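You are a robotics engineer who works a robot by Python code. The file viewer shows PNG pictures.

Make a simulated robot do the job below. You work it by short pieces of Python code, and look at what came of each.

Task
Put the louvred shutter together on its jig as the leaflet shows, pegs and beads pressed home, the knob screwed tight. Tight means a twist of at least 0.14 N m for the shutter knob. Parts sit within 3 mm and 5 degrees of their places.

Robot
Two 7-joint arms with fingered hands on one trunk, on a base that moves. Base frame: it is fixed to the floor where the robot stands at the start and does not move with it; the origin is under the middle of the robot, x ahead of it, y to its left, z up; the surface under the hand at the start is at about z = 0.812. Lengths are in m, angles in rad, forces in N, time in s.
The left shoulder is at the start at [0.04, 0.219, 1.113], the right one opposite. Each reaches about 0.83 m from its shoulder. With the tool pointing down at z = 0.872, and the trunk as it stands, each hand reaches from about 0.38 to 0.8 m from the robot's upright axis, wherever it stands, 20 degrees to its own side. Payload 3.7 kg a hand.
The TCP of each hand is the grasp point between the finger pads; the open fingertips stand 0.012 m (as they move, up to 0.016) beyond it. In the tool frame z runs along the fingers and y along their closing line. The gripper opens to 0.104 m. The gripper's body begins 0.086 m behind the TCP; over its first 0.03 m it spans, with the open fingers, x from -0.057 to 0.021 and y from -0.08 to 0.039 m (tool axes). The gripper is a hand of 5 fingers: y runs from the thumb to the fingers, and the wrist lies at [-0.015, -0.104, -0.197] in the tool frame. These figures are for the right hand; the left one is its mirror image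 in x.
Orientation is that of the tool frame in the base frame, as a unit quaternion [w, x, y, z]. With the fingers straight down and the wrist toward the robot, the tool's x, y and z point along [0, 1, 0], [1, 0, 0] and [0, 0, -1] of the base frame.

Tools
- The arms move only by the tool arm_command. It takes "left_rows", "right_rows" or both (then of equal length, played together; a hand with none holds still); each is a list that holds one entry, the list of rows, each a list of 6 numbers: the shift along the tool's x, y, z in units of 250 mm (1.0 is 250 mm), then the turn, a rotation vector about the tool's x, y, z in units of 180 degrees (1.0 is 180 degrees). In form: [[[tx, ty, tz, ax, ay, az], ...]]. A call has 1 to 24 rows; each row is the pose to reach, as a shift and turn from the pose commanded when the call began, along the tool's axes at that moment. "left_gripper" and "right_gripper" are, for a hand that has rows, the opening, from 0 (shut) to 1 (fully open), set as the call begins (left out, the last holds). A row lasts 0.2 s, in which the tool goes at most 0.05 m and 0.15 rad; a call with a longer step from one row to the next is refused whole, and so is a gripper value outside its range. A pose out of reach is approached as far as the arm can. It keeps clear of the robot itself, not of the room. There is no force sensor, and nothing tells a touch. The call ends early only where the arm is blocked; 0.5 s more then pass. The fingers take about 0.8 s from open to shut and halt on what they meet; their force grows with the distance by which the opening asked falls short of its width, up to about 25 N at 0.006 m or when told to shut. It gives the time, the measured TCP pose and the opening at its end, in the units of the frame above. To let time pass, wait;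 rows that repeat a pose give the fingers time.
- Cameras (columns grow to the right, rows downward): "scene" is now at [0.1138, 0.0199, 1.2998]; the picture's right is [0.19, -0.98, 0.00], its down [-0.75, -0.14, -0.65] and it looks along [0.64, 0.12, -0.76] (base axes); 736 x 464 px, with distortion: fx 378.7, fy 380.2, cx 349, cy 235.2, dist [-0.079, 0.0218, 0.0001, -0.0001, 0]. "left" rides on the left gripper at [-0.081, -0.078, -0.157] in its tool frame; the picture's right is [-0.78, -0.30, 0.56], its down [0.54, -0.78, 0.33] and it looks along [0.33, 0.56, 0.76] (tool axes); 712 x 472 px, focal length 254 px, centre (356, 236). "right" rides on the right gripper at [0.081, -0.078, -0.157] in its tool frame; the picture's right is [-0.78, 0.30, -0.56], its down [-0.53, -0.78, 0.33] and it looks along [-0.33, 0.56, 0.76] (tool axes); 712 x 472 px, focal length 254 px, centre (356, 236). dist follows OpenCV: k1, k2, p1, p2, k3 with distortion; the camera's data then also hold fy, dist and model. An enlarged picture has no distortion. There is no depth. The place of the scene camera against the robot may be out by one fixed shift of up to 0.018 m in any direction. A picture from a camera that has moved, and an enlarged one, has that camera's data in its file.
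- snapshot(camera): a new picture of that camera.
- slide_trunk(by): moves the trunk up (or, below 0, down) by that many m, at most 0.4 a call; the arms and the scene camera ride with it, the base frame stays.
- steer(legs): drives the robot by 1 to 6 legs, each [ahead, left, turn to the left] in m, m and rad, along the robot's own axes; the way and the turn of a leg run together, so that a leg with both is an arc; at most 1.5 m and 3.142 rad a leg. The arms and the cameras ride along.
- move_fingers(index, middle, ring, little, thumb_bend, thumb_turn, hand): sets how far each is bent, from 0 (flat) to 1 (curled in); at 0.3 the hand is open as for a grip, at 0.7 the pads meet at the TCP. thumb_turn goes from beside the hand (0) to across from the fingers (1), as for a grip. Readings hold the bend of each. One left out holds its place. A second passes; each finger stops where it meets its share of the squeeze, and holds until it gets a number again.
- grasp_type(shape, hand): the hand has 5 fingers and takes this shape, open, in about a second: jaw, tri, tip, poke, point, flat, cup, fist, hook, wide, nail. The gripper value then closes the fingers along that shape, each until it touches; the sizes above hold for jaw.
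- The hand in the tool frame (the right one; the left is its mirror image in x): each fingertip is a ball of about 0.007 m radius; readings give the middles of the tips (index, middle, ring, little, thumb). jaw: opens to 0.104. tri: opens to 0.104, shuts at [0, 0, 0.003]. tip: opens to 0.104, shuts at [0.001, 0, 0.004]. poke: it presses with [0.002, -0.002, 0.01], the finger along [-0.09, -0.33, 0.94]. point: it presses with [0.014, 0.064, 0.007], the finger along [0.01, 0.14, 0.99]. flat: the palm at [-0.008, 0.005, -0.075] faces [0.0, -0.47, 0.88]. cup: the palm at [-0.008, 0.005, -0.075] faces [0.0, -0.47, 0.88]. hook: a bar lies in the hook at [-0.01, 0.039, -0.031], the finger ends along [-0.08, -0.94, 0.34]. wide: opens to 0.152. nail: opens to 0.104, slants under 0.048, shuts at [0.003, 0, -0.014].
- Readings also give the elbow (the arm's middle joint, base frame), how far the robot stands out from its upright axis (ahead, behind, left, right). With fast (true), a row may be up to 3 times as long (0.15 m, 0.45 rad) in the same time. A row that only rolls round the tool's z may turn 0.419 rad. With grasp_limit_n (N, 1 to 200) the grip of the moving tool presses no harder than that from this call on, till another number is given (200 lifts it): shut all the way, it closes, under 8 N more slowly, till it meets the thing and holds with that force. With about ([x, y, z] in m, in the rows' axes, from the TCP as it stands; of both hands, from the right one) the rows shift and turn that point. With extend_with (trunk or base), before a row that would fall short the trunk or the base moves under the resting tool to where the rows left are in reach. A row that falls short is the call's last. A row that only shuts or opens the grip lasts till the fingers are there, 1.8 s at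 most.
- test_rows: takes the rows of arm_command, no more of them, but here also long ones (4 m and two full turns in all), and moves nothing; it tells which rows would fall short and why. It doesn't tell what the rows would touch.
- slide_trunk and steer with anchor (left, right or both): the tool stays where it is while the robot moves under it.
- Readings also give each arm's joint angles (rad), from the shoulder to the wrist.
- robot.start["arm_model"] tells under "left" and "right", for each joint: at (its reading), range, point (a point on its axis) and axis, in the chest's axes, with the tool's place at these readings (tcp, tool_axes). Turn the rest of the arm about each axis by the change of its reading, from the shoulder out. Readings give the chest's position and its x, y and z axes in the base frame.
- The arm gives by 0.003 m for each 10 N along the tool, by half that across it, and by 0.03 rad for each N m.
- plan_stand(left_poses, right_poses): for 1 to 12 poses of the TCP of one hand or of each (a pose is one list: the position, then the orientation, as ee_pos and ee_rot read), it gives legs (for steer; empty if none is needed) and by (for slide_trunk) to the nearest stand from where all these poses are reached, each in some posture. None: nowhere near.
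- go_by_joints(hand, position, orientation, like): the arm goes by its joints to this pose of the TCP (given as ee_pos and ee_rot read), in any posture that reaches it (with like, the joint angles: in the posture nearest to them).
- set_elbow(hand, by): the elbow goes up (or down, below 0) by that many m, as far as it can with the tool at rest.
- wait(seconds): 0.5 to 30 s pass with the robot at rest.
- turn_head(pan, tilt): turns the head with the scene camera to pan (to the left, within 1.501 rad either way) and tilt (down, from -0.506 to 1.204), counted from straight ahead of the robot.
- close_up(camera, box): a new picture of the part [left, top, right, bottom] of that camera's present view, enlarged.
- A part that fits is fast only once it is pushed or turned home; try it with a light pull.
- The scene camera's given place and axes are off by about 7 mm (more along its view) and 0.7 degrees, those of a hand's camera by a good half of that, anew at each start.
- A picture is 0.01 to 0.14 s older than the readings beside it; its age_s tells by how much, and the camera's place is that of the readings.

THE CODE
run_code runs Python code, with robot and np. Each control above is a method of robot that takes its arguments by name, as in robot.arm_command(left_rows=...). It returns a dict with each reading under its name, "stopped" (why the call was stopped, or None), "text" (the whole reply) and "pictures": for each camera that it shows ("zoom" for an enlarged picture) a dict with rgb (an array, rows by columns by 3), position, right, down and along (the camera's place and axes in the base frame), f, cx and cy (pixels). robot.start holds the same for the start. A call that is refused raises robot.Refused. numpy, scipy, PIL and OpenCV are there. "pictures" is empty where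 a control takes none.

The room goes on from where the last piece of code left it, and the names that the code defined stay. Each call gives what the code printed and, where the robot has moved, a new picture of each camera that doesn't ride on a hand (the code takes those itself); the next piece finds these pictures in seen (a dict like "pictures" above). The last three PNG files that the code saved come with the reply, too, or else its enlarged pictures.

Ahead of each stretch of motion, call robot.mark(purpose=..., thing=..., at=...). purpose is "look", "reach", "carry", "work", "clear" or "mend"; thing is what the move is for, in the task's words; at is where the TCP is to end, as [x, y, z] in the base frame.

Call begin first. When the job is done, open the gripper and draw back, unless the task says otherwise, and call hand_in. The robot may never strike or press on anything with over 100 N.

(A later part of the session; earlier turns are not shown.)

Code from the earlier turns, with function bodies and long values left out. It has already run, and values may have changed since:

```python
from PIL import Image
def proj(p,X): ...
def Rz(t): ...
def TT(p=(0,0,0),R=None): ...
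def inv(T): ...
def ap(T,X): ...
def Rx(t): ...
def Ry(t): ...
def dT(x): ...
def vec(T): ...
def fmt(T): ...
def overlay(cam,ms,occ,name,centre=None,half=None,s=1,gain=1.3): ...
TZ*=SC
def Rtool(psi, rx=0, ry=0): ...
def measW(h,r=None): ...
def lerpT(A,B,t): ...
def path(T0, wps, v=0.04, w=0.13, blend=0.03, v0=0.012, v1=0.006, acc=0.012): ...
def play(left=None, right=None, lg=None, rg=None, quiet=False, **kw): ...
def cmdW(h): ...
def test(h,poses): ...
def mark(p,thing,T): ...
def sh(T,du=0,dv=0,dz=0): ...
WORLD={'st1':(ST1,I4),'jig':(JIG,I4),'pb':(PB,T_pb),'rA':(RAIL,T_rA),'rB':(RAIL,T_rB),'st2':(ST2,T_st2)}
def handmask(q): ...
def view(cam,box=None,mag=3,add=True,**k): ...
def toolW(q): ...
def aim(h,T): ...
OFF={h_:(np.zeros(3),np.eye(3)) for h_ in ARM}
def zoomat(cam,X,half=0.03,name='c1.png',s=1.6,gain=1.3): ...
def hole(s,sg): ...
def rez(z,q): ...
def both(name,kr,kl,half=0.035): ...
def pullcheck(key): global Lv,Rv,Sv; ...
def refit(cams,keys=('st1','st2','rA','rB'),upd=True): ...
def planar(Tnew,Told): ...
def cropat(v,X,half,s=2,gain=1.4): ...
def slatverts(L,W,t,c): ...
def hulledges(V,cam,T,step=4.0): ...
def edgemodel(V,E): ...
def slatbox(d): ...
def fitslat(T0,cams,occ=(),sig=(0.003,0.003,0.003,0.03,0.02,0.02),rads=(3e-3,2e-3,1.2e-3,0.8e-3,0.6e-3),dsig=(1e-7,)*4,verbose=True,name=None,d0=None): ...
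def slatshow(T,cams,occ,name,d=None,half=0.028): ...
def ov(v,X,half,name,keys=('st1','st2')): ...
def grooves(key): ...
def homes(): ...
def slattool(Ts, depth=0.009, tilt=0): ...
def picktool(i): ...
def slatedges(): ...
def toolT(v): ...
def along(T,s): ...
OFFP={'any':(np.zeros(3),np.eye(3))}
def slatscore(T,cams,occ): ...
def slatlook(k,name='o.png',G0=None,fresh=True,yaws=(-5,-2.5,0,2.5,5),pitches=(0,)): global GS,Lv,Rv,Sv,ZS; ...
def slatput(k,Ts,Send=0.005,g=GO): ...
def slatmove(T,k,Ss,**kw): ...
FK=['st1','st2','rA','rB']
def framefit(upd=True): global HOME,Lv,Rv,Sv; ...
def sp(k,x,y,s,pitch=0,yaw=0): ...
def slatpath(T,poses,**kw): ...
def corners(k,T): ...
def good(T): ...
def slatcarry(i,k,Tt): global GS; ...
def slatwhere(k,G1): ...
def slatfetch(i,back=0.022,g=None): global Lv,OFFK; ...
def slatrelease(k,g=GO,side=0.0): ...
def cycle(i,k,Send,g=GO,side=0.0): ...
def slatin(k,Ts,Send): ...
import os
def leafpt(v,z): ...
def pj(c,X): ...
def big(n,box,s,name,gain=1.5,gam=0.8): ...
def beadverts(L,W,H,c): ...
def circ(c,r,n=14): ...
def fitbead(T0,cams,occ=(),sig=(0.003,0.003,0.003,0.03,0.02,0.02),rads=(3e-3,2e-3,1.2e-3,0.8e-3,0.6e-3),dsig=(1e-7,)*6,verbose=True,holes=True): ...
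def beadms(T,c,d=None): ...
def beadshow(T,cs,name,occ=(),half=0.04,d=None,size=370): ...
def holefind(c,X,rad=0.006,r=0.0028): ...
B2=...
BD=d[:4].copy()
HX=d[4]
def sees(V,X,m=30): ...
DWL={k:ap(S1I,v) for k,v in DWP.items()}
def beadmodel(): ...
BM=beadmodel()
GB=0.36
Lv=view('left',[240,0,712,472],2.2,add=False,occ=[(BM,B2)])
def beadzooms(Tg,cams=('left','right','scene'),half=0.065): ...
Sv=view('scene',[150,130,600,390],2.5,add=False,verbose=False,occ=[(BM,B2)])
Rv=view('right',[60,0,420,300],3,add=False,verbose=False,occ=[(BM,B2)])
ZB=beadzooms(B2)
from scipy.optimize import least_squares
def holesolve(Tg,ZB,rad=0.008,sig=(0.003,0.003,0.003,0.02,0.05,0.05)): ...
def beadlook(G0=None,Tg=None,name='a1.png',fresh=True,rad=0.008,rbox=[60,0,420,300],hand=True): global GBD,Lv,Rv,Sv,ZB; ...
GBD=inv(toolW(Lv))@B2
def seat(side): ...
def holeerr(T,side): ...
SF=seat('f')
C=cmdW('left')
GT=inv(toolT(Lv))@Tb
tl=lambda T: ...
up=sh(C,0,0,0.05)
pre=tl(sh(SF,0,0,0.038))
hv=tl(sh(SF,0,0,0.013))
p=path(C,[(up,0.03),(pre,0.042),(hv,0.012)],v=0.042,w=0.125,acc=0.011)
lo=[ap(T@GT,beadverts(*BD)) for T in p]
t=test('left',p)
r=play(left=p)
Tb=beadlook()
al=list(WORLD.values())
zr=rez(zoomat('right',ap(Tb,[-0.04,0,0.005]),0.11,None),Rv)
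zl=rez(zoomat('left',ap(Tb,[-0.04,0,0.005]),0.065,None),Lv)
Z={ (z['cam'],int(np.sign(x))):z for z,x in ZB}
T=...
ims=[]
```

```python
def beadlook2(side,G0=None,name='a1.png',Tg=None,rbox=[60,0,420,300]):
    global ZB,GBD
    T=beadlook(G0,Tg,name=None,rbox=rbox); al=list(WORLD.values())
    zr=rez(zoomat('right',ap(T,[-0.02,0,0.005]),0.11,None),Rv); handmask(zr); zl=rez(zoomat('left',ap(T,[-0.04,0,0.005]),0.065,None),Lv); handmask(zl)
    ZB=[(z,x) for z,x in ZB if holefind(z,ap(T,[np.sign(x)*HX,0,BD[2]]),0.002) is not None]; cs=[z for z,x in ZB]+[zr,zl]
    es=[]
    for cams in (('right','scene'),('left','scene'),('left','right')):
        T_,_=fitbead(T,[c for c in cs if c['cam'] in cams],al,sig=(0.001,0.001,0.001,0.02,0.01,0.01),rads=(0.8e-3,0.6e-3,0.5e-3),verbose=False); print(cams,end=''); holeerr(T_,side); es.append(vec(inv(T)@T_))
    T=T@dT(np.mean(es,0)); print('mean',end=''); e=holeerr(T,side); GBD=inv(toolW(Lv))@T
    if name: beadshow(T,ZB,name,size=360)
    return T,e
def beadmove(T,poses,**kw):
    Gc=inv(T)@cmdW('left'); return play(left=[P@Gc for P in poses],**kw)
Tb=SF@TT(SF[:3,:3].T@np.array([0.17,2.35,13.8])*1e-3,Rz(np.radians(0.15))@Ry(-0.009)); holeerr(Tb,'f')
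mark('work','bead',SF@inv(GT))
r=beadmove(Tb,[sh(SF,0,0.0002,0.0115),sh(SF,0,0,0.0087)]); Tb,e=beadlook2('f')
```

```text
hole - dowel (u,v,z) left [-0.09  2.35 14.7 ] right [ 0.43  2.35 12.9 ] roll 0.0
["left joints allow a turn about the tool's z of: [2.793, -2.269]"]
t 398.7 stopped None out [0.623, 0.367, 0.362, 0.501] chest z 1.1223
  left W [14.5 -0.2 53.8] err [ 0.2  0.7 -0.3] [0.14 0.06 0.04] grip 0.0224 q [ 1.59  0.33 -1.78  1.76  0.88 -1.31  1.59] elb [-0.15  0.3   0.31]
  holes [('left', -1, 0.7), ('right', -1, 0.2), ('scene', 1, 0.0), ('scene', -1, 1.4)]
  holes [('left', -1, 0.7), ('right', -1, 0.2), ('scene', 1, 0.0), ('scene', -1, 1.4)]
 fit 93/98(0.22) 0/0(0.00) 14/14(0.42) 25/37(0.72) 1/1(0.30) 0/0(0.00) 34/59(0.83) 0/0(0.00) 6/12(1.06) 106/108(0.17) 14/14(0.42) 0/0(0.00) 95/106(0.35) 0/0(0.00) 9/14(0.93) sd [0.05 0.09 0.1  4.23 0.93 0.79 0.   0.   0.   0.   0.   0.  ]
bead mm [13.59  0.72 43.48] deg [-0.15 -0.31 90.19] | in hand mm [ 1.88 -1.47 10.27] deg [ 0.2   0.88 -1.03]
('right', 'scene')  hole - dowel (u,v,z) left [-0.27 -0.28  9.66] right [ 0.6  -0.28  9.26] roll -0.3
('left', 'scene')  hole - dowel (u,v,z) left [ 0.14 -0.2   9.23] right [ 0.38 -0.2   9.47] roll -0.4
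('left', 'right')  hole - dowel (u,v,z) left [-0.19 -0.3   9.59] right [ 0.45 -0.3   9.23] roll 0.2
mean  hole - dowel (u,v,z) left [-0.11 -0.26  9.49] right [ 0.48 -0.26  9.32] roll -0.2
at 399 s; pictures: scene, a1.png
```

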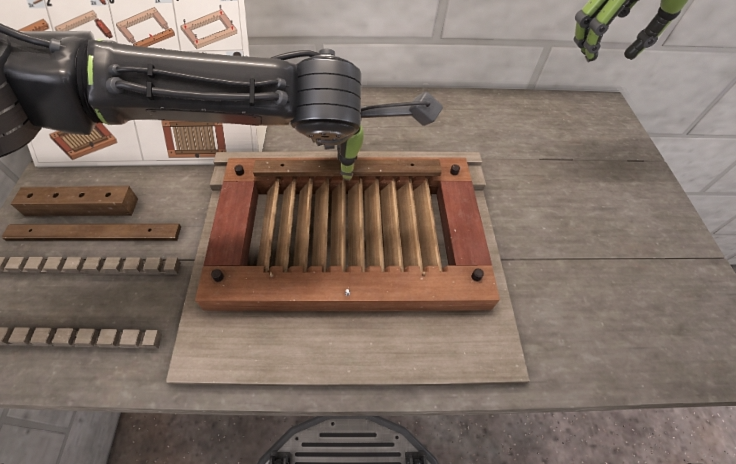

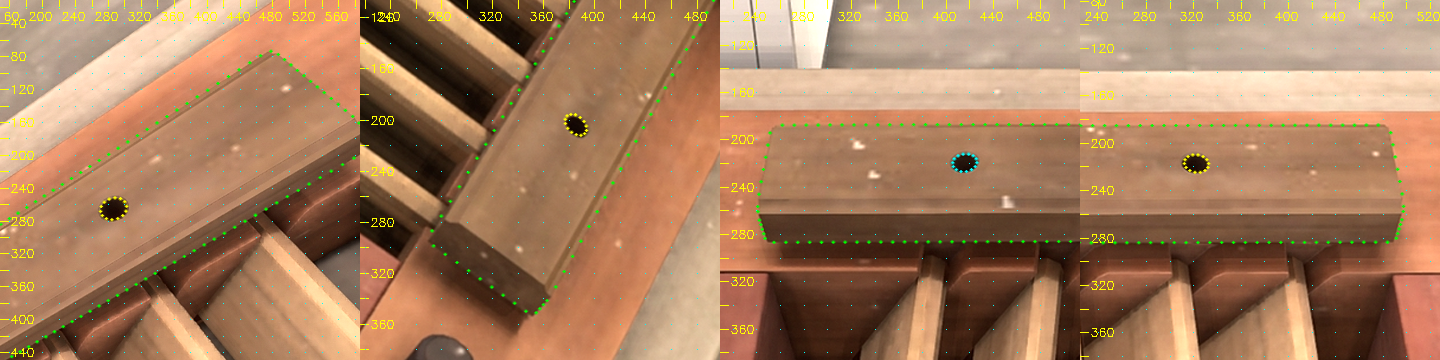

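```python
r=beadmove(Tb,[sh(SF,0,0,0.007),sh(SF,0,0,0.005),sh(SF,0,0,0.003)]); print(r['left_fingertips']); Tb,e=beadlook2('f')
```

```text
["left joints allow a turn about the tool's z of: [2.793, -2.269]"]
t 399.6 stopped None out [0.622, 0.368, 0.362, 0.501] chest z 1.1223
  left W [14.5  0.3 48.9] err [0.4 0.9 1.2] [ 0.19 -0.1   0.21] grip 0.0229 q [ 1.58  0.33 -1.78  1.76  0.86 -1.3   1.59] elb [-0.15  0.3   0.31]
[[-0.0081, 0.0196, 0.0039], [0.0089, 0.0172, 0.0041], [0.0252, -0.0049, -0.0654], [0.0362, -0.0058, -0.07], [0.0, -0.019, 0.0027]]
  holes [('left', -1, 0.5), ('right', -1, 0.7), ('scene', 1, 0.1), ('scene', -1, 1.2)]
  holes [('left', -1, 0.5), ('right', -1, 0.7), ('scene', 1, 0.0), ('scene', -1, 1.2)]
 fit 80/96(0.43) 0/0(0.00) 13/14(0.81) 20/39(1.19) 0/0(0.00) 0/0(0.00) 50/68(0.84) 0/0(0.00) 5/11(1.50) 100/107(0.16) 14/14(0.45) 0/0(0.00) 103/108(0.24) 0/0(0.00) 11/14(0.77) sd [0.06 0.09 0.1  4.29 1.06 0.9  0.   0.   0.   0.   0.   0.  ]
bead mm [12.62  1.14 38.92] deg [ 1.17 -1.1  90.28] | in hand mm [ 1.98 -1.72  9.76] deg [ 0.59  2.25 -1.15]
('right', 'scene')  hole - dowel (u,v,z) left [-1.32  0.06  7.38] right [-0.07  0.13  2.21] roll -0.0
('left', 'scene')  hole - dowel (u,v,z) left [-1.08  0.25  7.12] right [-0.55  0.3   2.69] roll 0.0
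('left', 'right')  hole - dowel (u,v,z) left [-1.34  0.09  7.32] right [-0.38  0.16  2.1 ] roll 0.9
mean  hole - dowel (u,v,z) left [-1.25  0.13  7.27] right [-0.34  0.2   2.33] roll 0.3
at 400 s; pictures: scene, a1.png
```

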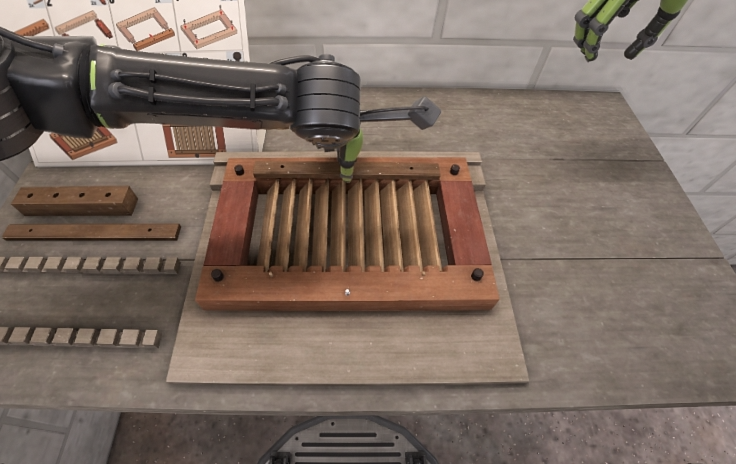

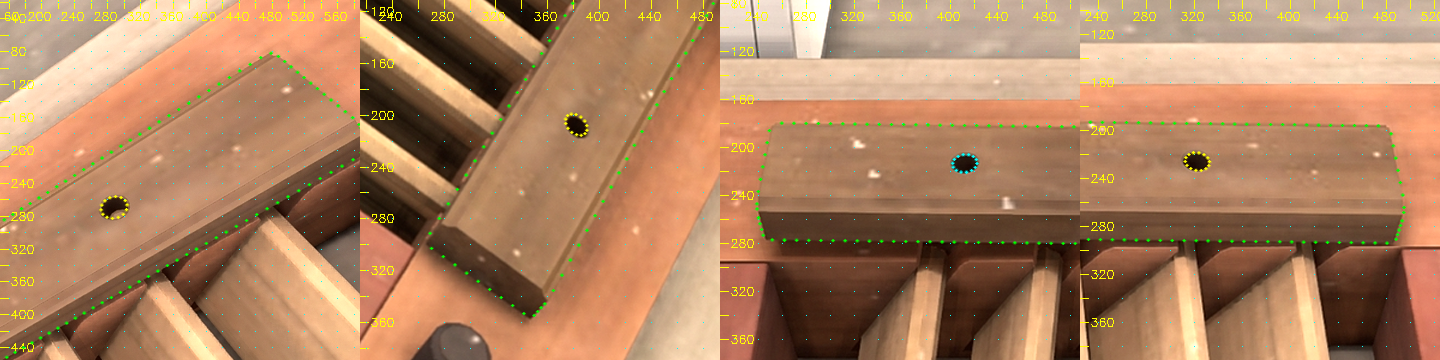

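```python
C=cmdW('left'); pv=ap(SF,[-HX,0,0])
def about(T,p,R): return TT(p,R)@TT(-np.array(p))@T
C1=sh(about(C,pv,Rz(np.radians(-0.5))),0.0003,0,0)
r=play(left=[sh(lerpT(C,C1,0.7),0,0,0.0008),sh(C1,0,0,0.0004),sh(C1,0,0,-0.0005)]); print(r['left_fingertips']); Tb,e=beadlook2('f')
```

```text
["left joints allow a turn about the tool's z of: [2.793, -2.269]"]
t 400.3 stopped None out [0.622, 0.368, 0.362, 0.501] chest z 1.122
  left W [14.   0.4 49.8] err [-1.3  1.   2.6] [0.21 0.06 0.29] grip 0.0234 q [ 1.58  0.33 -1.78  1.76  0.87 -1.3   1.58] elb [-0.15  0.3   0.31]
[[-0.0088, 0.0178, 0.0027], [0.0089, 0.0172, 0.0041], [0.0247, -0.0039, -0.0653], [0.0378, -0.0044, -0.0708], [0.0, -0.019, 0.0027]]
  holes [('left', -1, 0.4), ('right', -1, 0.7), ('scene', 1, 0.0), ('scene', -1, 1.6)]
  holes [('left', -1, 0.4), ('right', -1, 0.7), ('scene', 1, 0.0), ('scene', -1, 1.6)]
 fit 74/99(0.55) 0/0(0.00) 10/13(0.97) 23/34(0.83) 0/0(0.00) 0/0(0.00) 45/66(0.91) 0/0(0.00) 5/11(1.47) 95/107(0.16) 14/14(0.45) 0/0(0.00) 102/106(0.30) 0/0(0.00) 9/14(1.00) sd [0.06 0.09 0.11 4.58 1.11 0.94 0.   0.   0.   0.   0.   0.  ]
bead mm [12.63  1.13 39.04] deg [ 1.04 -1.26 90.28] | in hand mm [ 1.92 -2.41  9.42] deg [ 0.3   2.21 -1.59]
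('right', 'scene')  hole - dowel (u,v,z) left [-1.35 -0.05  7.56] right [-0.07  0.03  2.3 ] roll -0.2
('left', 'scene')  hole - dowel (u,v,z) left [-1.01  0.27  7.2 ] right [-0.56  0.32  2.8 ] roll -0.2
('left', 'right')  hole - dowel (u,v,z) left [-1.27  0.05  7.41] right [-0.34  0.12  2.05] roll 0.8
mean  hole - dowel (u,v,z) left [-1.21  0.09  7.39] right [-0.32  0.15  2.38] roll 0.1
at 400 s; pictures: scene, a1.png
```

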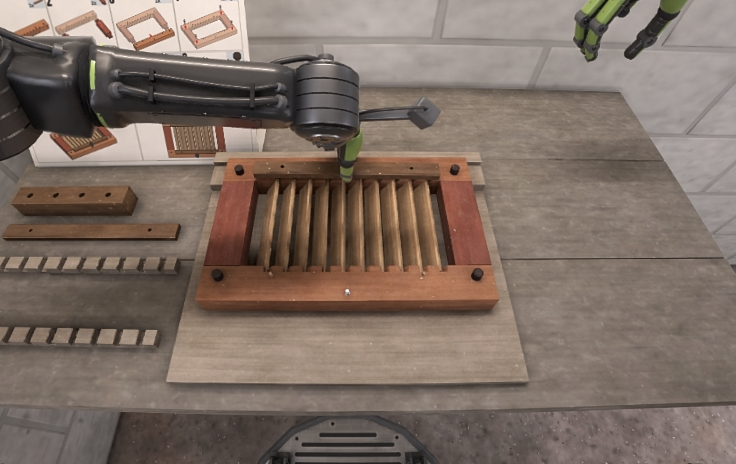

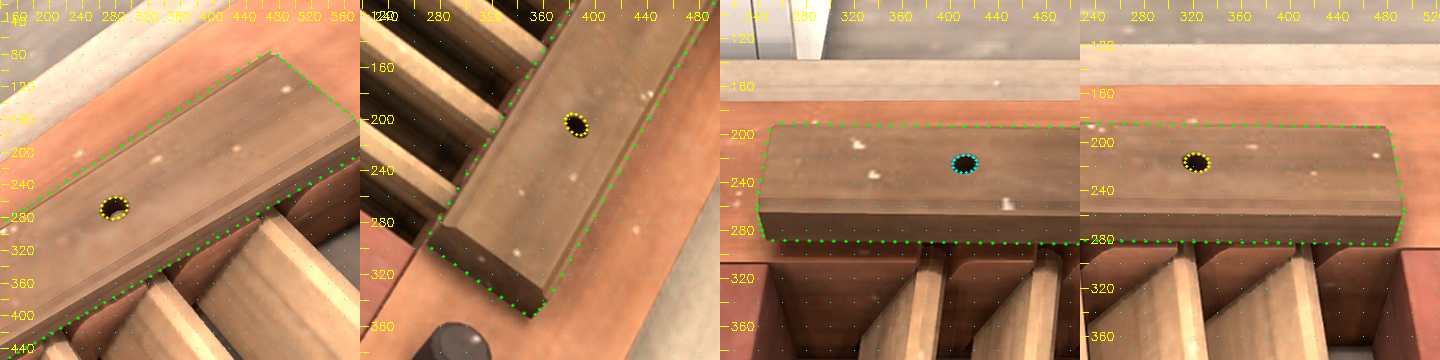

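```python
C=cmdW('left')
r=play(left=[sh(C,0,0,0.001),sh(C,0,0,0.002)]); print(r['left_fingertips']); Tb,e=beadlook2('f')
```

```text
["left joints allow a turn about the tool's z of: [2.793, -2.269]"]
t 400.8 stopped None out [0.622, 0.368, 0.362, 0.501] chest z 1.122
  left W [14.2  0.5 50. ] err [-1.1  1.1  0.8] [0.21 0.06 0.29] grip 0.0234 q [ 1.58  0.33 -1.78  1.76  0.87 -1.3   1.58] elb [-0.15  0.3   0.31]
[[-0.0088, 0.0178, 0.0027], [0.0089, 0.0172, 0.0041], [0.0247, -0.0039, -0.0653], [0.0378, -0.0044, -0.0708], [0.0, -0.019, 0.0027]]
  holes [('left', -1, 0.5), ('right', -1, 0.4), ('scene', 1, 0.0), ('scene', -1, 1.4)]
  holes [('left', -1, 0.5), ('right', -1, 0.4), ('scene', 1, 0.0), ('scene', -1, 1.4)]
 fit 80/96(0.41) 0/0(0.00) 11/14(0.81) 28/36(0.69) 0/0(0.00) 0/0(0.00) 50/67(0.85) 0/0(0.00) 5/11(1.46) 101/107(0.13) 14/14(0.44) 0/0(0.00) 102/107(0.23) 0/0(0.00) 11/14(0.83) sd [0.06 0.09 0.1  4.26 0.99 0.83 0.   0.   0.   0.   0.   0.  ]
bead mm [12.72  1.17 38.93] deg [ 0.94 -1.3  90.22] | in hand mm [ 1.74 -2.37  9.78] deg [ 0.15  2.17 -1.57]
('right', 'scene')  hole - dowel (u,v,z) left [-0.92  0.14  7.14] right [-0.03  0.2   2.21] roll -0.4
('left', 'scene')  hole - dowel (u,v,z) left [-0.84  0.28  7.06] right [-0.53  0.32  2.69] roll -0.3
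('left', 'right')  hole - dowel (u,v,z) left [-0.92  0.13  6.93] right [-0.33  0.19  2.08] roll 0.4
mean  hole - dowel (u,v,z) left [-0.89  0.18  7.04] right [-0.3   0.24  2.33] roll -0.1
at 401 s; pictures: scene, a1.png
```

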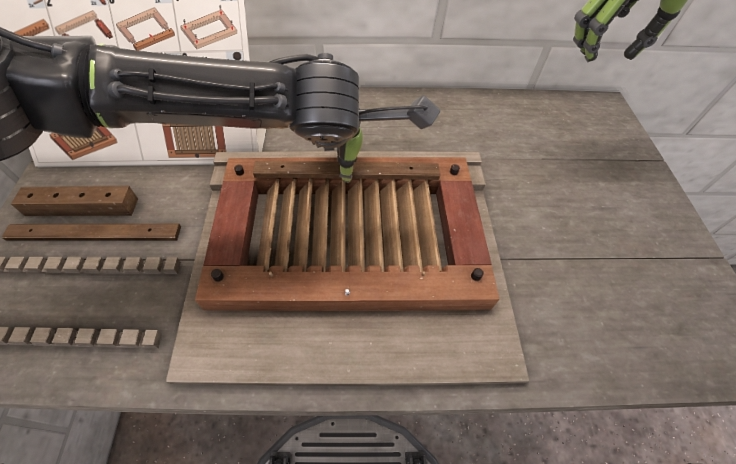

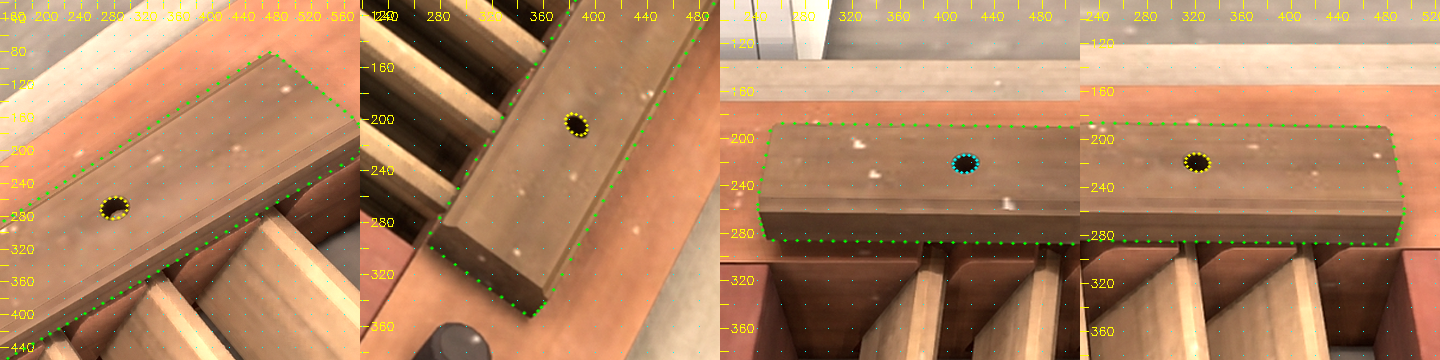

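```python
C=cmdW('left'); C1=sh(about(C,pv,Rz(np.radians(-0.75))),0.0003,0,0)
r=play(left=[lerpT(C,C1,0.6),C1,sh(C1,0,0,-0.0015)]); print(r['left_fingertips']); Tb,e=beadlook2('f')
```

```text
["left joints allow a turn about the tool's z of: [2.618, -2.269]"]
t 401.7 stopped None out [0.622, 0.368, 0.365, 0.501] chest z 1.122
  left W [16.1 -0.  47.7] err [-0.8  0.7 -0. ] [ 0.1  -0.18 -0.1 ] grip 0.0232 q [ 1.57  0.34 -1.78  1.75  0.86 -1.28  1.56] elb [-0.15  0.3   0.3 ]
[[-0.0074, 0.0175, 0.003], [0.0087, 0.0171, 0.0026], [0.0247, -0.0039, -0.0653], [0.0378, -0.0044, -0.0708], [-0.001, -0.0197, 0.0034]]
  holes [('left', -1, 0.6), ('right', -1, 0.1), ('scene', 1, 0.1), ('scene', -1, 1.9)]
  holes [('left', -1, 0.6), ('right', -1, 0.1), ('scene', 1, 0.0), ('scene', -1, 1.9)]
 fit 17/78(2.00) 0/0(0.00) 6/11(1.19) 28/40(0.57) 0/0(0.00) 0/0(0.00) 42/67(0.78) 0/0(0.00) 10/14(0.75) 106/107(0.20) 14/14(0.34) 0/0(0.00) 101/107(0.20) 0/0(0.00) 8/14(1.14) sd [0.06 0.09 0.1  4.34 1.04 0.94 0.   0.   0.   0.   0.   0.  ]
bead mm [13.7   0.94 39.33] deg [ 1.22 -1.64 90.06] | in hand mm [ 1.83 -2.72  9.33] deg [ 0.38  2.76 -2.41]
('right', 'scene')  hole - dowel (u,v,z) left [0.38 0.08 8.19] right [0.49 0.17 2.06] roll -0.3
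('left', 'scene')  hole - dowel (u,v,z) left [-0.06  0.35  8.66] right [-0.53  0.43  3.11] roll -0.1
('left', 'right')  hole - dowel (u,v,z) left [ 0.32 -0.05  7.55] right [-0.17  0.02  2.1 ] roll 0.2
mean  hole - dowel (u,v,z) left [0.21 0.13 8.13] right [-0.07  0.21  2.43] roll -0.1
at 402 s; pictures: scene, a1.png
```

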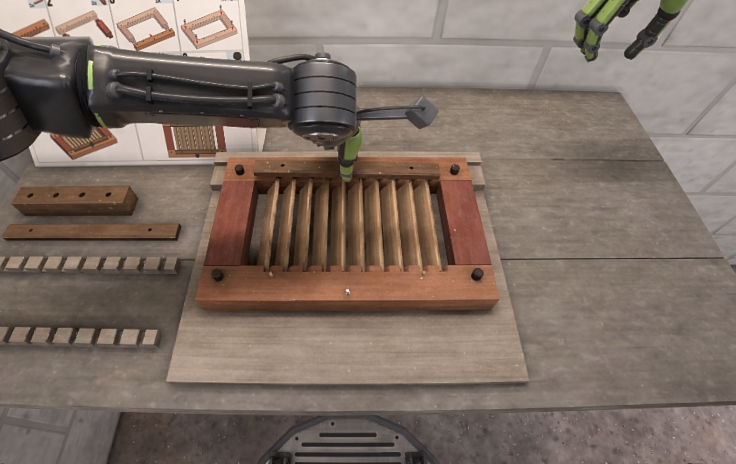

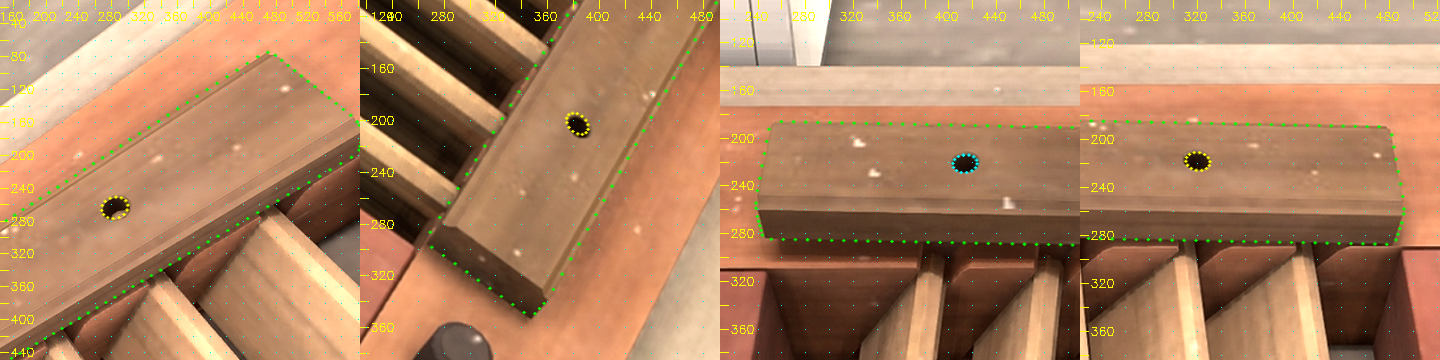

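```python
def ffit(T=None):
    global SF,SN
    if T is not None: WORLD['tmp']=(BM,T)
    try: framefit()
    finally: WORLD.pop('tmp',None)
    SF=seat('f'); SN=seat('n')
print(FK)
ffit(Tb); Tb,e=beadlook2('f')
z=zoomat('scene',ap(Tb,[0.11,0,0]),0.03,'a2.png',s=1.3,gain=1.7); z=zoomat('right',ap(Tb,[0.07,0,0]),0.05,'a3.png',s=1.3,gain=1.7)
```

```text
['st1', 'st2', 'rA', 'rB']
frame moved [-0.15  0.19] 0.03
mm [-1.04  1.17  0.74] deg [ 0.  -0.2  0.1]
  holes [('left', -1, 1.5), ('right', -1, 0.3), ('scene', 1, 0.1), ('scene', -1, 1.8)]
  holes [('left', -1, 1.4), ('right', -1, 0.4), ('scene', 1, 0.0), ('scene', -1, 1.9)]
 fit 37/60(1.04) 0/0(0.00) 7/10(0.75) 27/39(0.80) 0/0(0.00) 0/0(0.00) 41/66(0.72) 0/0(0.00) 11/14(0.59) 96/107(0.29) 14/14(0.37) 0/0(0.00) 107/107(0.21) 0/0(0.00) 11/14(0.72) sd [0.06 0.1  0.11 4.43 1.06 0.96 0.   0.   0.   0.   0.   0.  ]
bead mm [13.66  1.1  39.4 ] deg [ 1.31 -1.69 90.14] | in hand mm [ 1.97 -2.91  8.59] deg [ 0.52  2.9  -2.49]
('right', 'scene')  hole - dowel (u,v,z) left [ 0.44 -0.1   8.37] right [0.61 0.   2.03] roll -0.3
('left', 'scene')  hole - dowel (u,v,z) left [-0.14  0.38  9.01] right [-0.61  0.47  3.31] roll -0.1
('left', 'right')  hole - dowel (u,v,z) left [-0.39 -0.17  7.44] right [ 0.33 -0.09  1.92] roll 0.3
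mean  hole - dowel (u,v,z) left [-0.03  0.04  8.27] right [0.11 0.13 2.42] roll -0.0
at 402 s; pictures: a1.png, a2.png, a3.png
```

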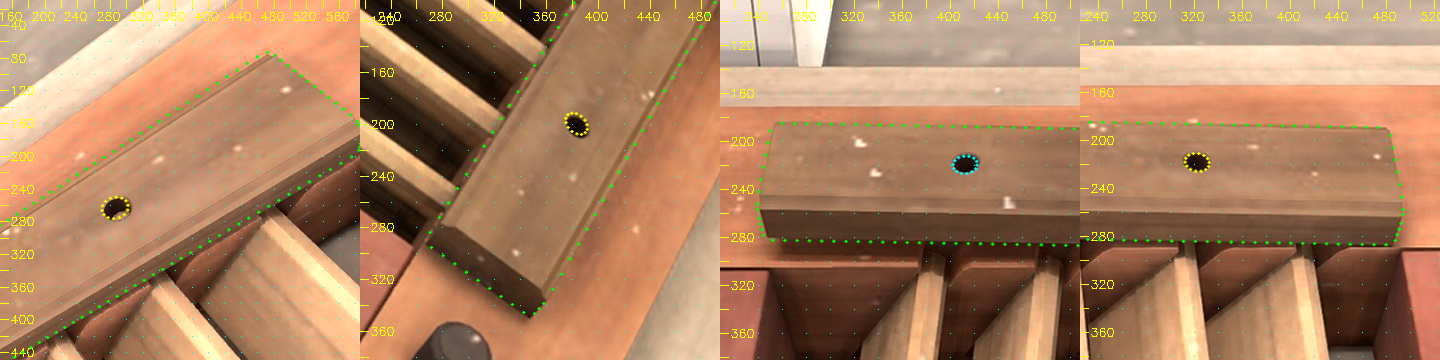

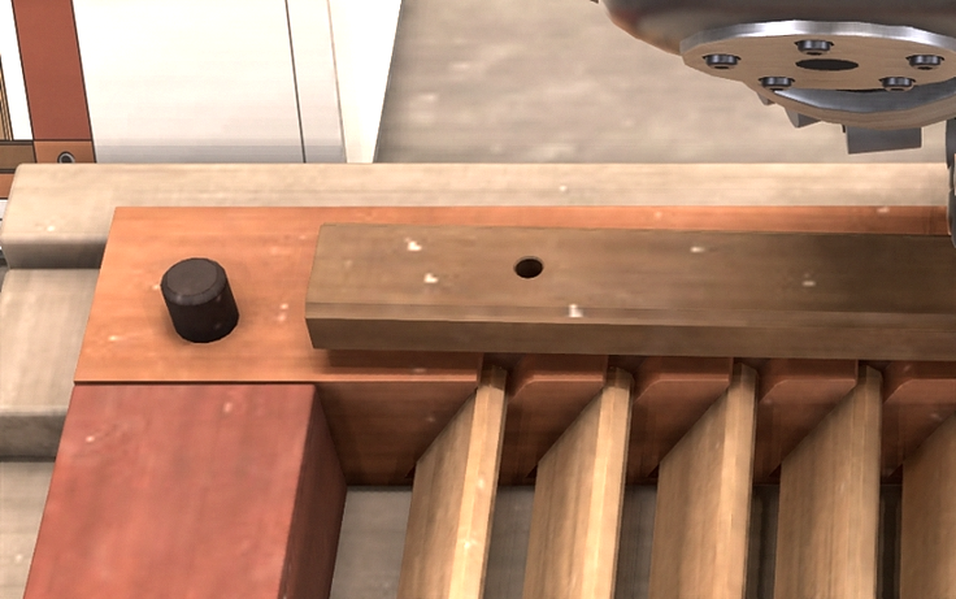

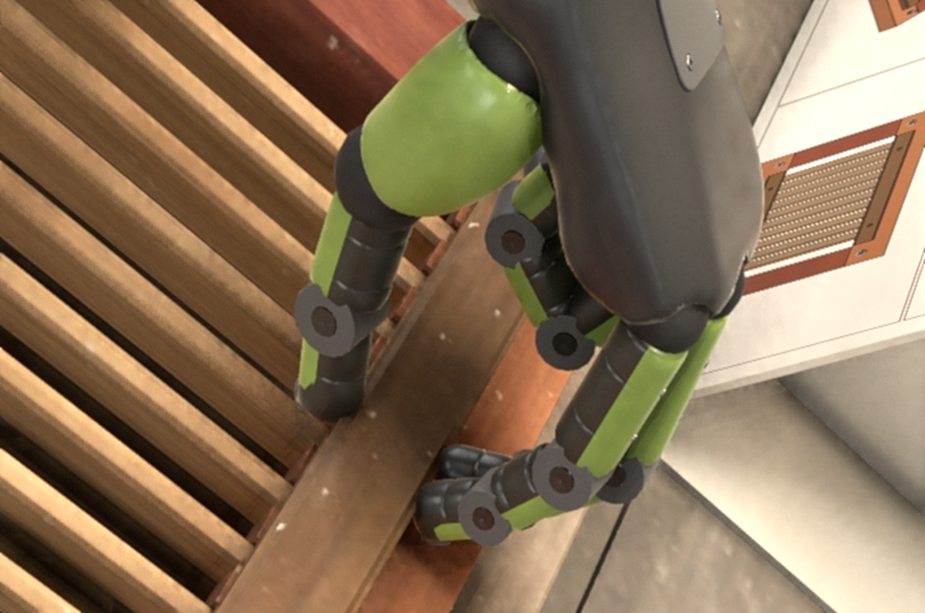

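```python
C=cmdW('left'); pv=ap(SF,[-HX,0,0.002]); C1=about(C,pv,Rx(np.radians(-1.6)))
print(fmt(C1),fmt(C))
r=play(left=[lerpT(C,C1,0.5),C1]); print(r['left_fingertips']); Tb,e=beadlook2('f')
```

```text
mm [16.88 -0.38 44.92] deg [128.29 123.03  -2.59] mm [16.88 -0.67 47.66] deg [129.15 123.84  -0.88]
["left joints allow a turn about the tool's z of: [2.793, -2.269]"]
t 402.3 stopped None out [0.622, 0.368, 0.37, 0.501] chest z 1.1218
  left W [16.8 -0.1 47.7] err [-0.1  0.3  2.7] [ 0.12  0.2  -0.02] grip 0.0232 q [ 1.56  0.35 -1.77  1.76  0.86 -1.25  1.56] elb [-0.15  0.31  0.3 ]
[[-0.0074, 0.0175, 0.003], [0.0087, 0.0171, 0.0026], [0.0247, -0.0039, -0.0653], [0.0378, -0.0044, -0.0708], [0.0004, -0.0196, 0.0025]]
  holes [('left', -1, 1.1), ('right', -1, 0.3), ('scene', 1, 0.0), ('scene', -1, 1.8)]
  holes [('left', -1, 1.0), ('right', -1, 0.3), ('scene', 1, 0.0), ('scene', -1, 1.9)]
 fit 20/56(1.72) 0/0(0.00) 6/10(0.63) 24/38(0.73) 0/0(0.00) 0/0(0.00) 48/65(0.50) 0/0(0.00) 10/13(0.73) 102/107(0.10) 14/14(0.40) 0/0(0.00) 103/107(0.17) 0/0(0.00) 10/14(0.77) sd [0.06 0.09 0.1  4.31 0.98 0.88 0.   0.   0.   0.   0.   0.  ]
bead mm [13.8   1.06 38.96] deg [ 0.89 -1.88 90.06] | in hand mm [ 2.27 -3.01  8.39] deg [-0.08  4.34 -2.39]
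('right', 'scene')  hole - dowel (u,v,z) left [ 0.32 -0.26  8.07] right [ 0.58 -0.17  1.92] roll -0.7
('left', 'scene')  hole - dowel (u,v,z) left [-0.04  0.39  8.47] right [-0.53  0.46  3.08] roll -0.5
('left', 'right')  hole - dowel (u,v,z) left [ 0.42 -0.18  7.13] right [-0.04 -0.11  1.69] roll -0.1
mean  hole - dowel (u,v,z) left [ 0.23 -0.02  7.89] right [0.   0.06 2.23] roll -0.4
at 402 s; pictures: scene, a1.png
```

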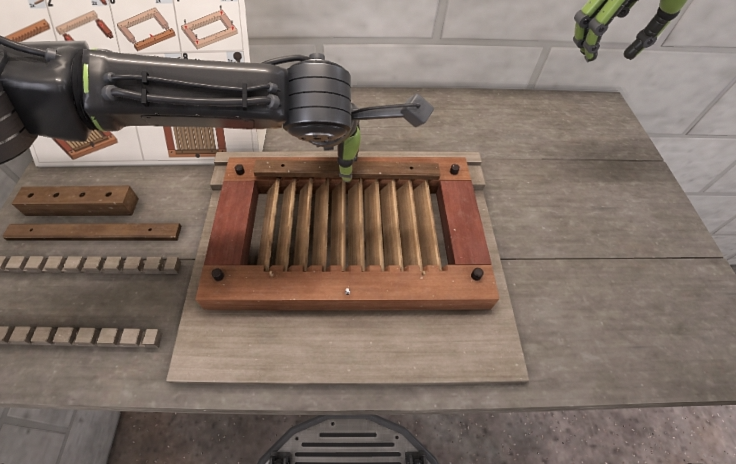

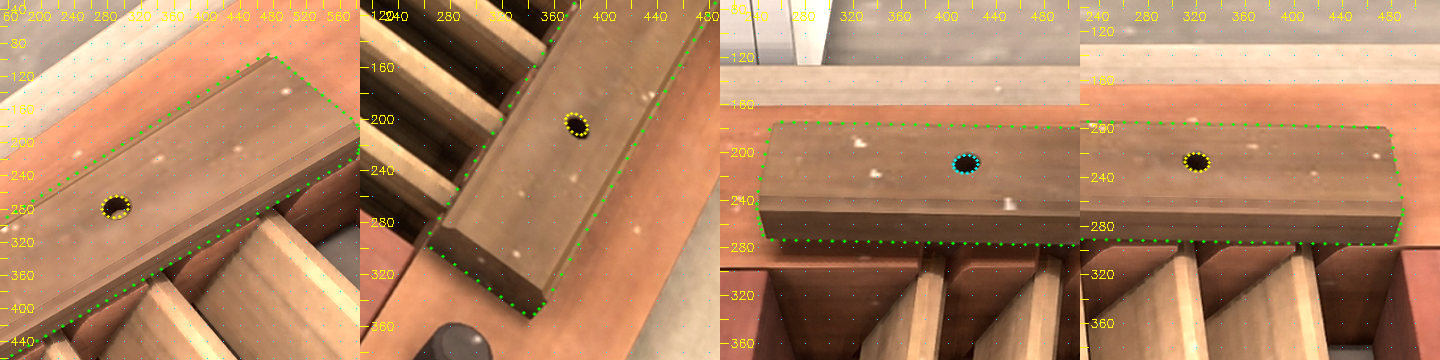

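```python
def leftu(e): return e[0,0]+(e[0,2]-7.2)*0.92
for it in range(3):
    C=cmdW('left'); C1=sh(about(C,pv,Rz(np.radians(0.6 if it==0 else 0.4))),-0.0002,0,0.0005 if it==0 else 0)
    r=play(left=[lerpT(C,C1,0.5),C1]); Tb,e=beadlook2('f'); print('u at tip height',leftu(e))
    if e[0,2]<6.0 or leftu(e)<0.35: break
```

```text
["left joints allow a turn about the tool's z of: [2.793, -2.269]"]
t 402.9 stopped None out [0.622, 0.368, 0.369, 0.501] chest z 1.1217
  left W [16.6 -0.4 48. ] err [ 1.  -0.   2.5] [-0.13  0.17 -0.14] grip 0.0222 q [ 1.56  0.35 -1.77  1.76  0.86 -1.26  1.58] elb [-0.15  0.31  0.3 ]
  holes [('left', -1, 0.8), ('right', -1, 0.2), ('scene', 1, 0.0), ('scene', -1, 1.8)]
  holes [('left', -1, 0.9), ('right', -1, 0.2), ('scene', 1, 0.0), ('scene', -1, 1.8)]
 fit 30/64(1.32) 0/0(0.00) 8/12(0.78) 26/36(0.75) 0/0(0.00) 0/0(0.00) 50/60(0.44) 0/0(0.00) 12/14(0.65) 103/108(0.16) 14/14(0.40) 0/0(0.00) 104/107(0.17) 0/0(0.00) 11/14(0.77) sd [0.05 0.09 0.1  4.24 1.   0.91 0.   0.   0.   0.   0.   0.  ]
bead mm [13.82  1.04 38.91] deg [ 1.28 -1.44 90.11] | in hand mm [ 2.53 -2.74  8.43] deg [ 0.54  4.38 -1.85]
('right', 'scene')  hole - dowel (u,v,z) left [ 0.34 -0.26  7.89] right [ 0.61 -0.18  1.99] roll -0.1
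('left', 'scene')  hole - dowel (u,v,z) left [ 1.19 -0.14  7.02] right [ 0.72 -0.07  1.92] roll -0.3
('left', 'right')  hole - dowel (u,v,z) left [ 0.08 -0.22  6.21] right [ 0.34 -0.17  1.62] roll 0.6
mean  hole - dowel (u,v,z) left [ 0.54 -0.21  7.04] right [ 0.56 -0.14  1.84] roll 0.1
u at tip height 0.38930681684047586
["left joints allow a turn about the tool's z of: [2.793, -2.269]"]
t 403.5 stopped None out [0.622, 0.368, 0.368, 0.501] chest z 1.1226
  left W [14.4 -0.  47.6] err [-0.3  0.3  2.1] [-0.07  0.1   0.29] grip 0.0222 q [ 1.56  0.35 -1.77  1.76  0.85 -1.27  1.59] elb [-0.15  0.31  0.3 ]
  holes [('left', -1, 1.3), ('right', -1, 0.3), ('scene', 1, 0.0), ('scene', -1, 1.8)]
  holes [('left', -1, 1.2), ('right', -1, 0.4), ('scene', 1, 0.0), ('scene', -1, 1.9)]
 fit 26/58(1.29) 0/0(0.00) 6/10(1.01) 29/39(0.76) 0/0(0.00) 0/0(0.00) 47/63(0.61) 0/0(0.00) 14/14(0.45) 103/108(0.15) 14/14(0.39) 0/0(0.00) 107/107(0.13) 0/0(0.00) 13/14(0.67) sd [0.05 0.08 0.09 4.18 0.93 0.84 0.   0.   0.   0.   0.   0.  ]
bead mm [13.59  0.99 38.49] deg [ 1.2  -1.3  90.24] | in hand mm [ 2.54 -2.42  8.4 ] deg [ 0.65  4.28 -1.39]
('right', 'scene')  hole - dowel (u,v,z) left [ 0.28 -0.2   6.82] right [ 0.66 -0.13  1.73] roll -0.1
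('left', 'scene')  hole - dowel (u,v,z) left [ 0.69 -0.16  6.39] right [ 0.66 -0.11  1.77] roll -0.2
('left', 'right')  hole - dowel (u,v,z) left [-0.21 -0.25  5.  ] right [ 0.47 -0.22  1.43] roll 0.3
mean  hole - dowel (u,v,z) left [ 0.25 -0.2   6.07] right [ 0.6  -0.15  1.64] roll -0.0
u at tip height -0.7879865084640787
at 404 s; pictures: scene, a1.png
```

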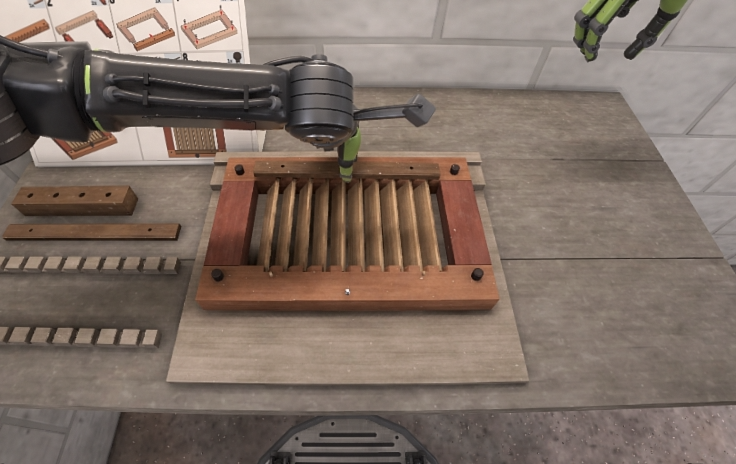

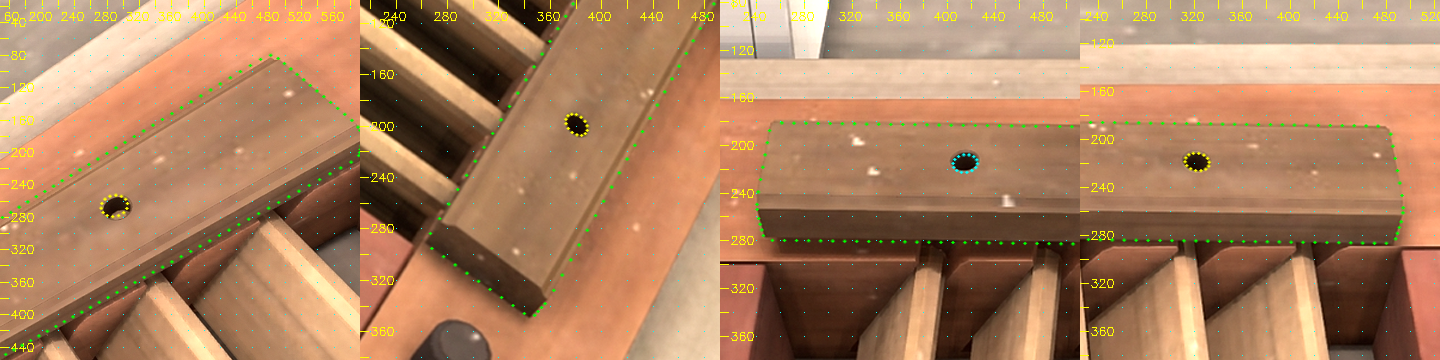

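```python
C=cmdW('left'); E=sh(C,0,0.0,0.045); mark('clear','bead',E)
r=play(left=[sh(C,0,0,0.002)]*2,lg=GB,quiet=True); r=play(left=path(cmdW('left'),[E],v=0.025,v0=0.008,v1=0.012)); print(r['left_fingertips'])
ffit(Tb)
def beadfree(side,Tg,name='a1.png',rbox=[60,0,420,300],use=('left','right','scene')):
    global Lv,Rv,Sv,ZB
    occ=[(BM,Tg)]
    Lv=view('left',[240,0,712,472],2.2,add=False,occ=occ,verbose=False); Rv=view('right',rbox,3,add=False,occ=occ,verbose=False); Sv=view('scene',[150,130,600,390],2.5,add=False,occ=occ,verbose=False)
    VV={'left':Lv,'right':Rv,'scene':Sv}; ZB=[]
    for cm in use:
        for s in (1,-1):
            X=ap(Tg,[s*0.112,0,0.005])
            if sees(VV[cm],X,10):
                z=rez(zoomat(cm,X,0.065,None),VV[cm]); handmask(z)
                p=proj(z,ap(Tg,[s*HX,0,BD[2]])).astype(int); ok=20<p[0]<690 and 20<p[1]<440 and z['bad'][p[1]-25:p[1]+25,p[0]-25:p[0]+25].mean()<0.6
                if ok: ZB.append((z,s*0.115))
    T=holesolve(Tg,ZB,0.005); T=holesolve(T,ZB,0.002); al=list(WORLD.values()); es=[]
    T,_=fitbead(T,[z for z,_ in ZB],al,sig=(0.0005,0.0005,0.0007,0.02,0.005,0.004),rads=(0.8e-3,0.6e-3,0.5e-3))
    for cams in (('right','scene'),('left','scene'),('left','right')):
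        T_,_=fitbead(T,[c for c,_ in ZB if c['cam'] in cams],al,sig=(0.001,0.001,0.001,0.02,0.01,0.01),rads=(0.8e-3,0.6e-3,0.5e-3),verbose=False); print(cams,end=''); holeerr(T_,side)
    print('all',end=''); e=holeerr(T,side)
    if name: beadshow(T,ZB,name,size=360)
    return T,e
Tb,e=beadfree('f',Tb)
```

```text
["left joints allow a turn about the tool's z of: [2.793, -2.269]"]
t 405.6 stopped None out [0.623, 0.368, 0.371, 0.501] chest z 1.1221
  left W [14.8 -0.9 91.7] err [ 0.1 -0.6  1.2] [0.02 0.16 0.03] grip 0.0376 q [ 1.64  0.36 -1.72  1.79  0.95 -1.32  1.55] elb [-0.16  0.31  0.33]
[[-0.0076, 0.0261, 0.0046], [0.0078, 0.0264, 0.0043], [0.0256, -0.0075, -0.0549], [0.0364, -0.0091, -0.0621], [0.0001, -0.0267, 0.003]]
frame moved [ 0.02 -0.  ] -0.001
mm [-1.03  1.17  0.74] deg [ 0.  -0.2  0.1]
  holes [('left', -1, 2.0), ('right', 1, 0.6), ('right', -1, 1.1), ('scene', 1, 0.7), ('scene', -1, 0.4)]
  holes [('left', -1, 2.0), ('right', 1, 0.6), ('right', -1, 1.1), ('scene', 1, 0.7), ('scene', -1, 0.4)]
 fit 93/103(0.28) 0/0(0.00) 12/14(0.22) 54/79(0.81) 12/14(0.39) 0/0(0.00) 43/67(0.64) 0/0(0.00) 9/14(0.83) 106/107(0.18) 14/14(0.42) 0/0(0.00) 107/107(0.05) 0/0(0.00) 14/14(0.35) sd [0.05 0.06 0.07 4.24 0.72 0.53 0.   0.   0.   0.   0.   0.  ]
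('right', 'scene')  hole - dowel (u,v,z) left [0.75 0.24 1.87] right [0.31 0.25 2.15] roll -1.1
('left', 'scene')  hole - dowel (u,v,z) left [0.38 0.13 2.25] right [0.39 0.13 2.06] roll -1.0
('left', 'right')  hole - dowel (u,v,z) left [ 0.78 -0.02  2.04] right [ 0.53 -0.02  1.77] roll -1.6
all  hole - dowel (u,v,z) left [0.64 0.12 1.97] right [0.39 0.12 2.06] roll -1.0
at 406 s; pictures: scene, a1.png
```

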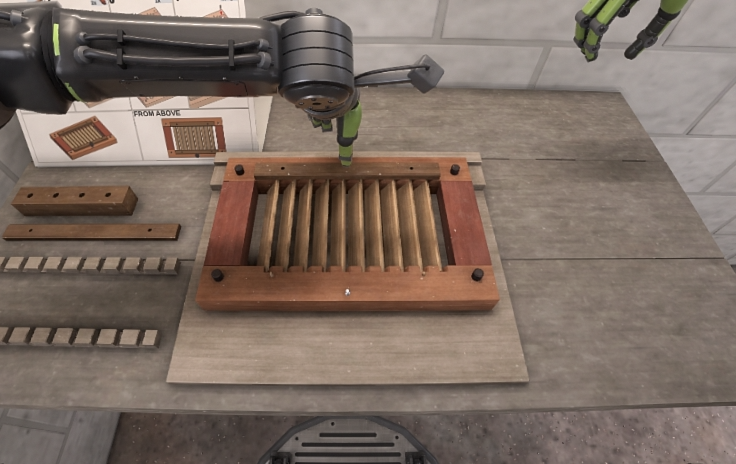

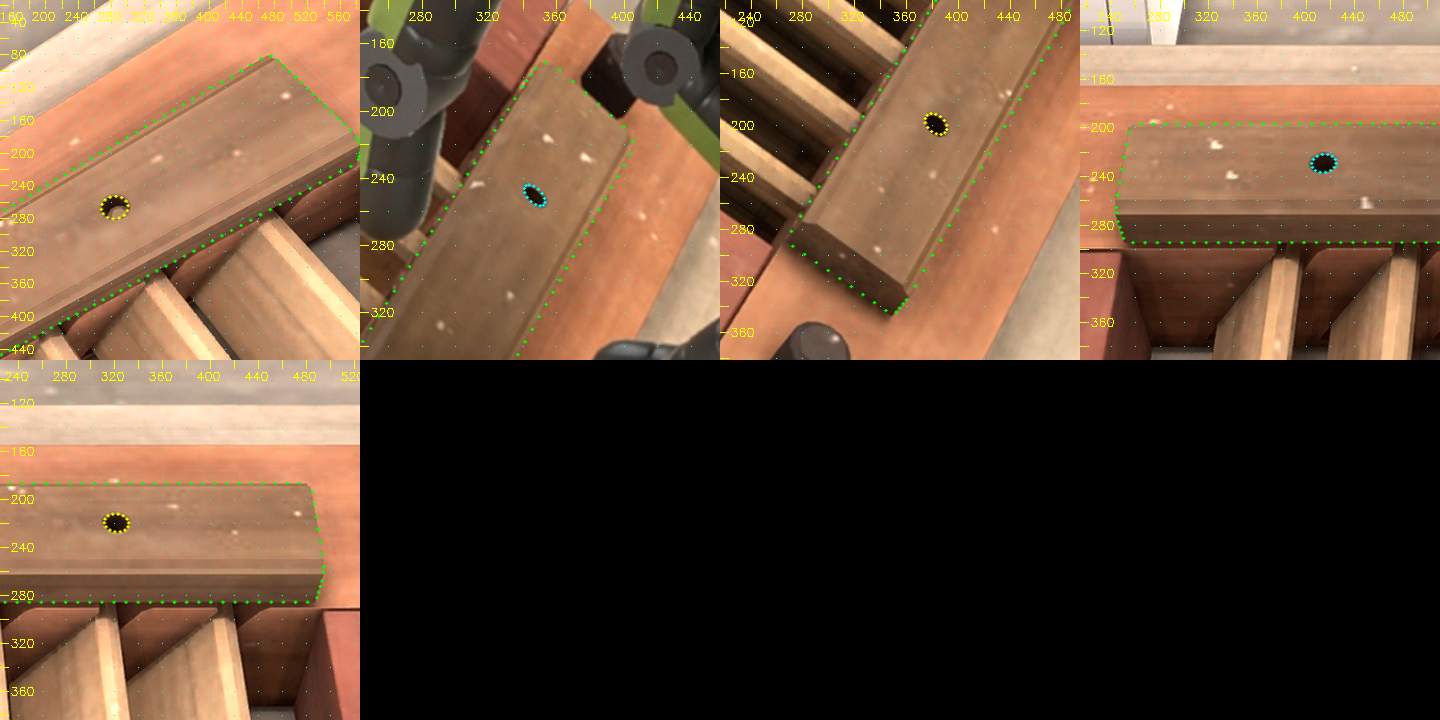

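```python
WORLD['bf']=(BM,Tb)
Sv=view('scene',[0,130,450,390],2.5,add=False)
T1=TT([-0.075,0.415,TZ+0.0002],Rz(np.pi/2))
Z1=[(rez(zoomat('scene',ap(T1,[s*0.112,0,0]),0.065,None),Sv),s*0.115) for s in (1,-1)]
for z,_ in Z1: handmask(z)
WORLD.pop('b1',None)
T1=holesolve(T1,Z1,0.008,sig=(0.005,0.005,0.0001,1e-4,1e-4,0.05)); B1,_=fitbead(T1,[z for z,_ in Z1],[],sig=(0.0005,0.0005,0.0002,1e-3,1e-3,0.004),rads=(0.8e-3,0.6e-3,0.5e-3)); print(fmt(B1)); beadshow(B1,Z1,'a1.png',size=500)
WORLD['b1']=(BM,B1)
print([(a.round(3).tolist(),b.round(3).tolist()) for a,b in WORLD['pb'][0].boxes],fmt(WORLD['pb'][1]))
print([(a.round(3).tolist(),b.round(3).tolist()) for a,b in WORLD['rack'][0].boxes][:4],fmt(WORLD['rack'][1]))
```

```text
scene patches 124 (0.24) edges 1186/1363 (0.41 px) shiftW [0.28 0.07 0.35] [-0.    0.02  0.  ] vs patch only [-0.  -0.  -0.  -0.1  0.  -0. ] sd [0.11 0.16 0.09 0.26 0.19 0.1 ]
  holes [('scene', 1, 0.1), ('scene', -1, 0.1)]
 fit 146/150(0.18) 14/14(0.23) 0/0(0.00) 112/112(0.24) 0/0(0.00) 14/14(0.30) sd [0.15 0.12 0.17 0.99 0.71 0.58 0.   0.   0.   0.   0.   0.  ]
mm [-68.77 410.26 -11.61] deg [-0.02 -0.01 89.97]
[([-0.018, -0.095, 0.0], [0.018, 0.095, 0.033])] mm [-15.24 451.24 -11.82] deg [ 0.    0.   -0.02]
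[([-0.273, 0.248, -0.012], [-0.094, 0.596, 0.004])] mm [0. 0. 0.] deg [0. 0. 0.]
at 406 s; pictures: a1.png
```

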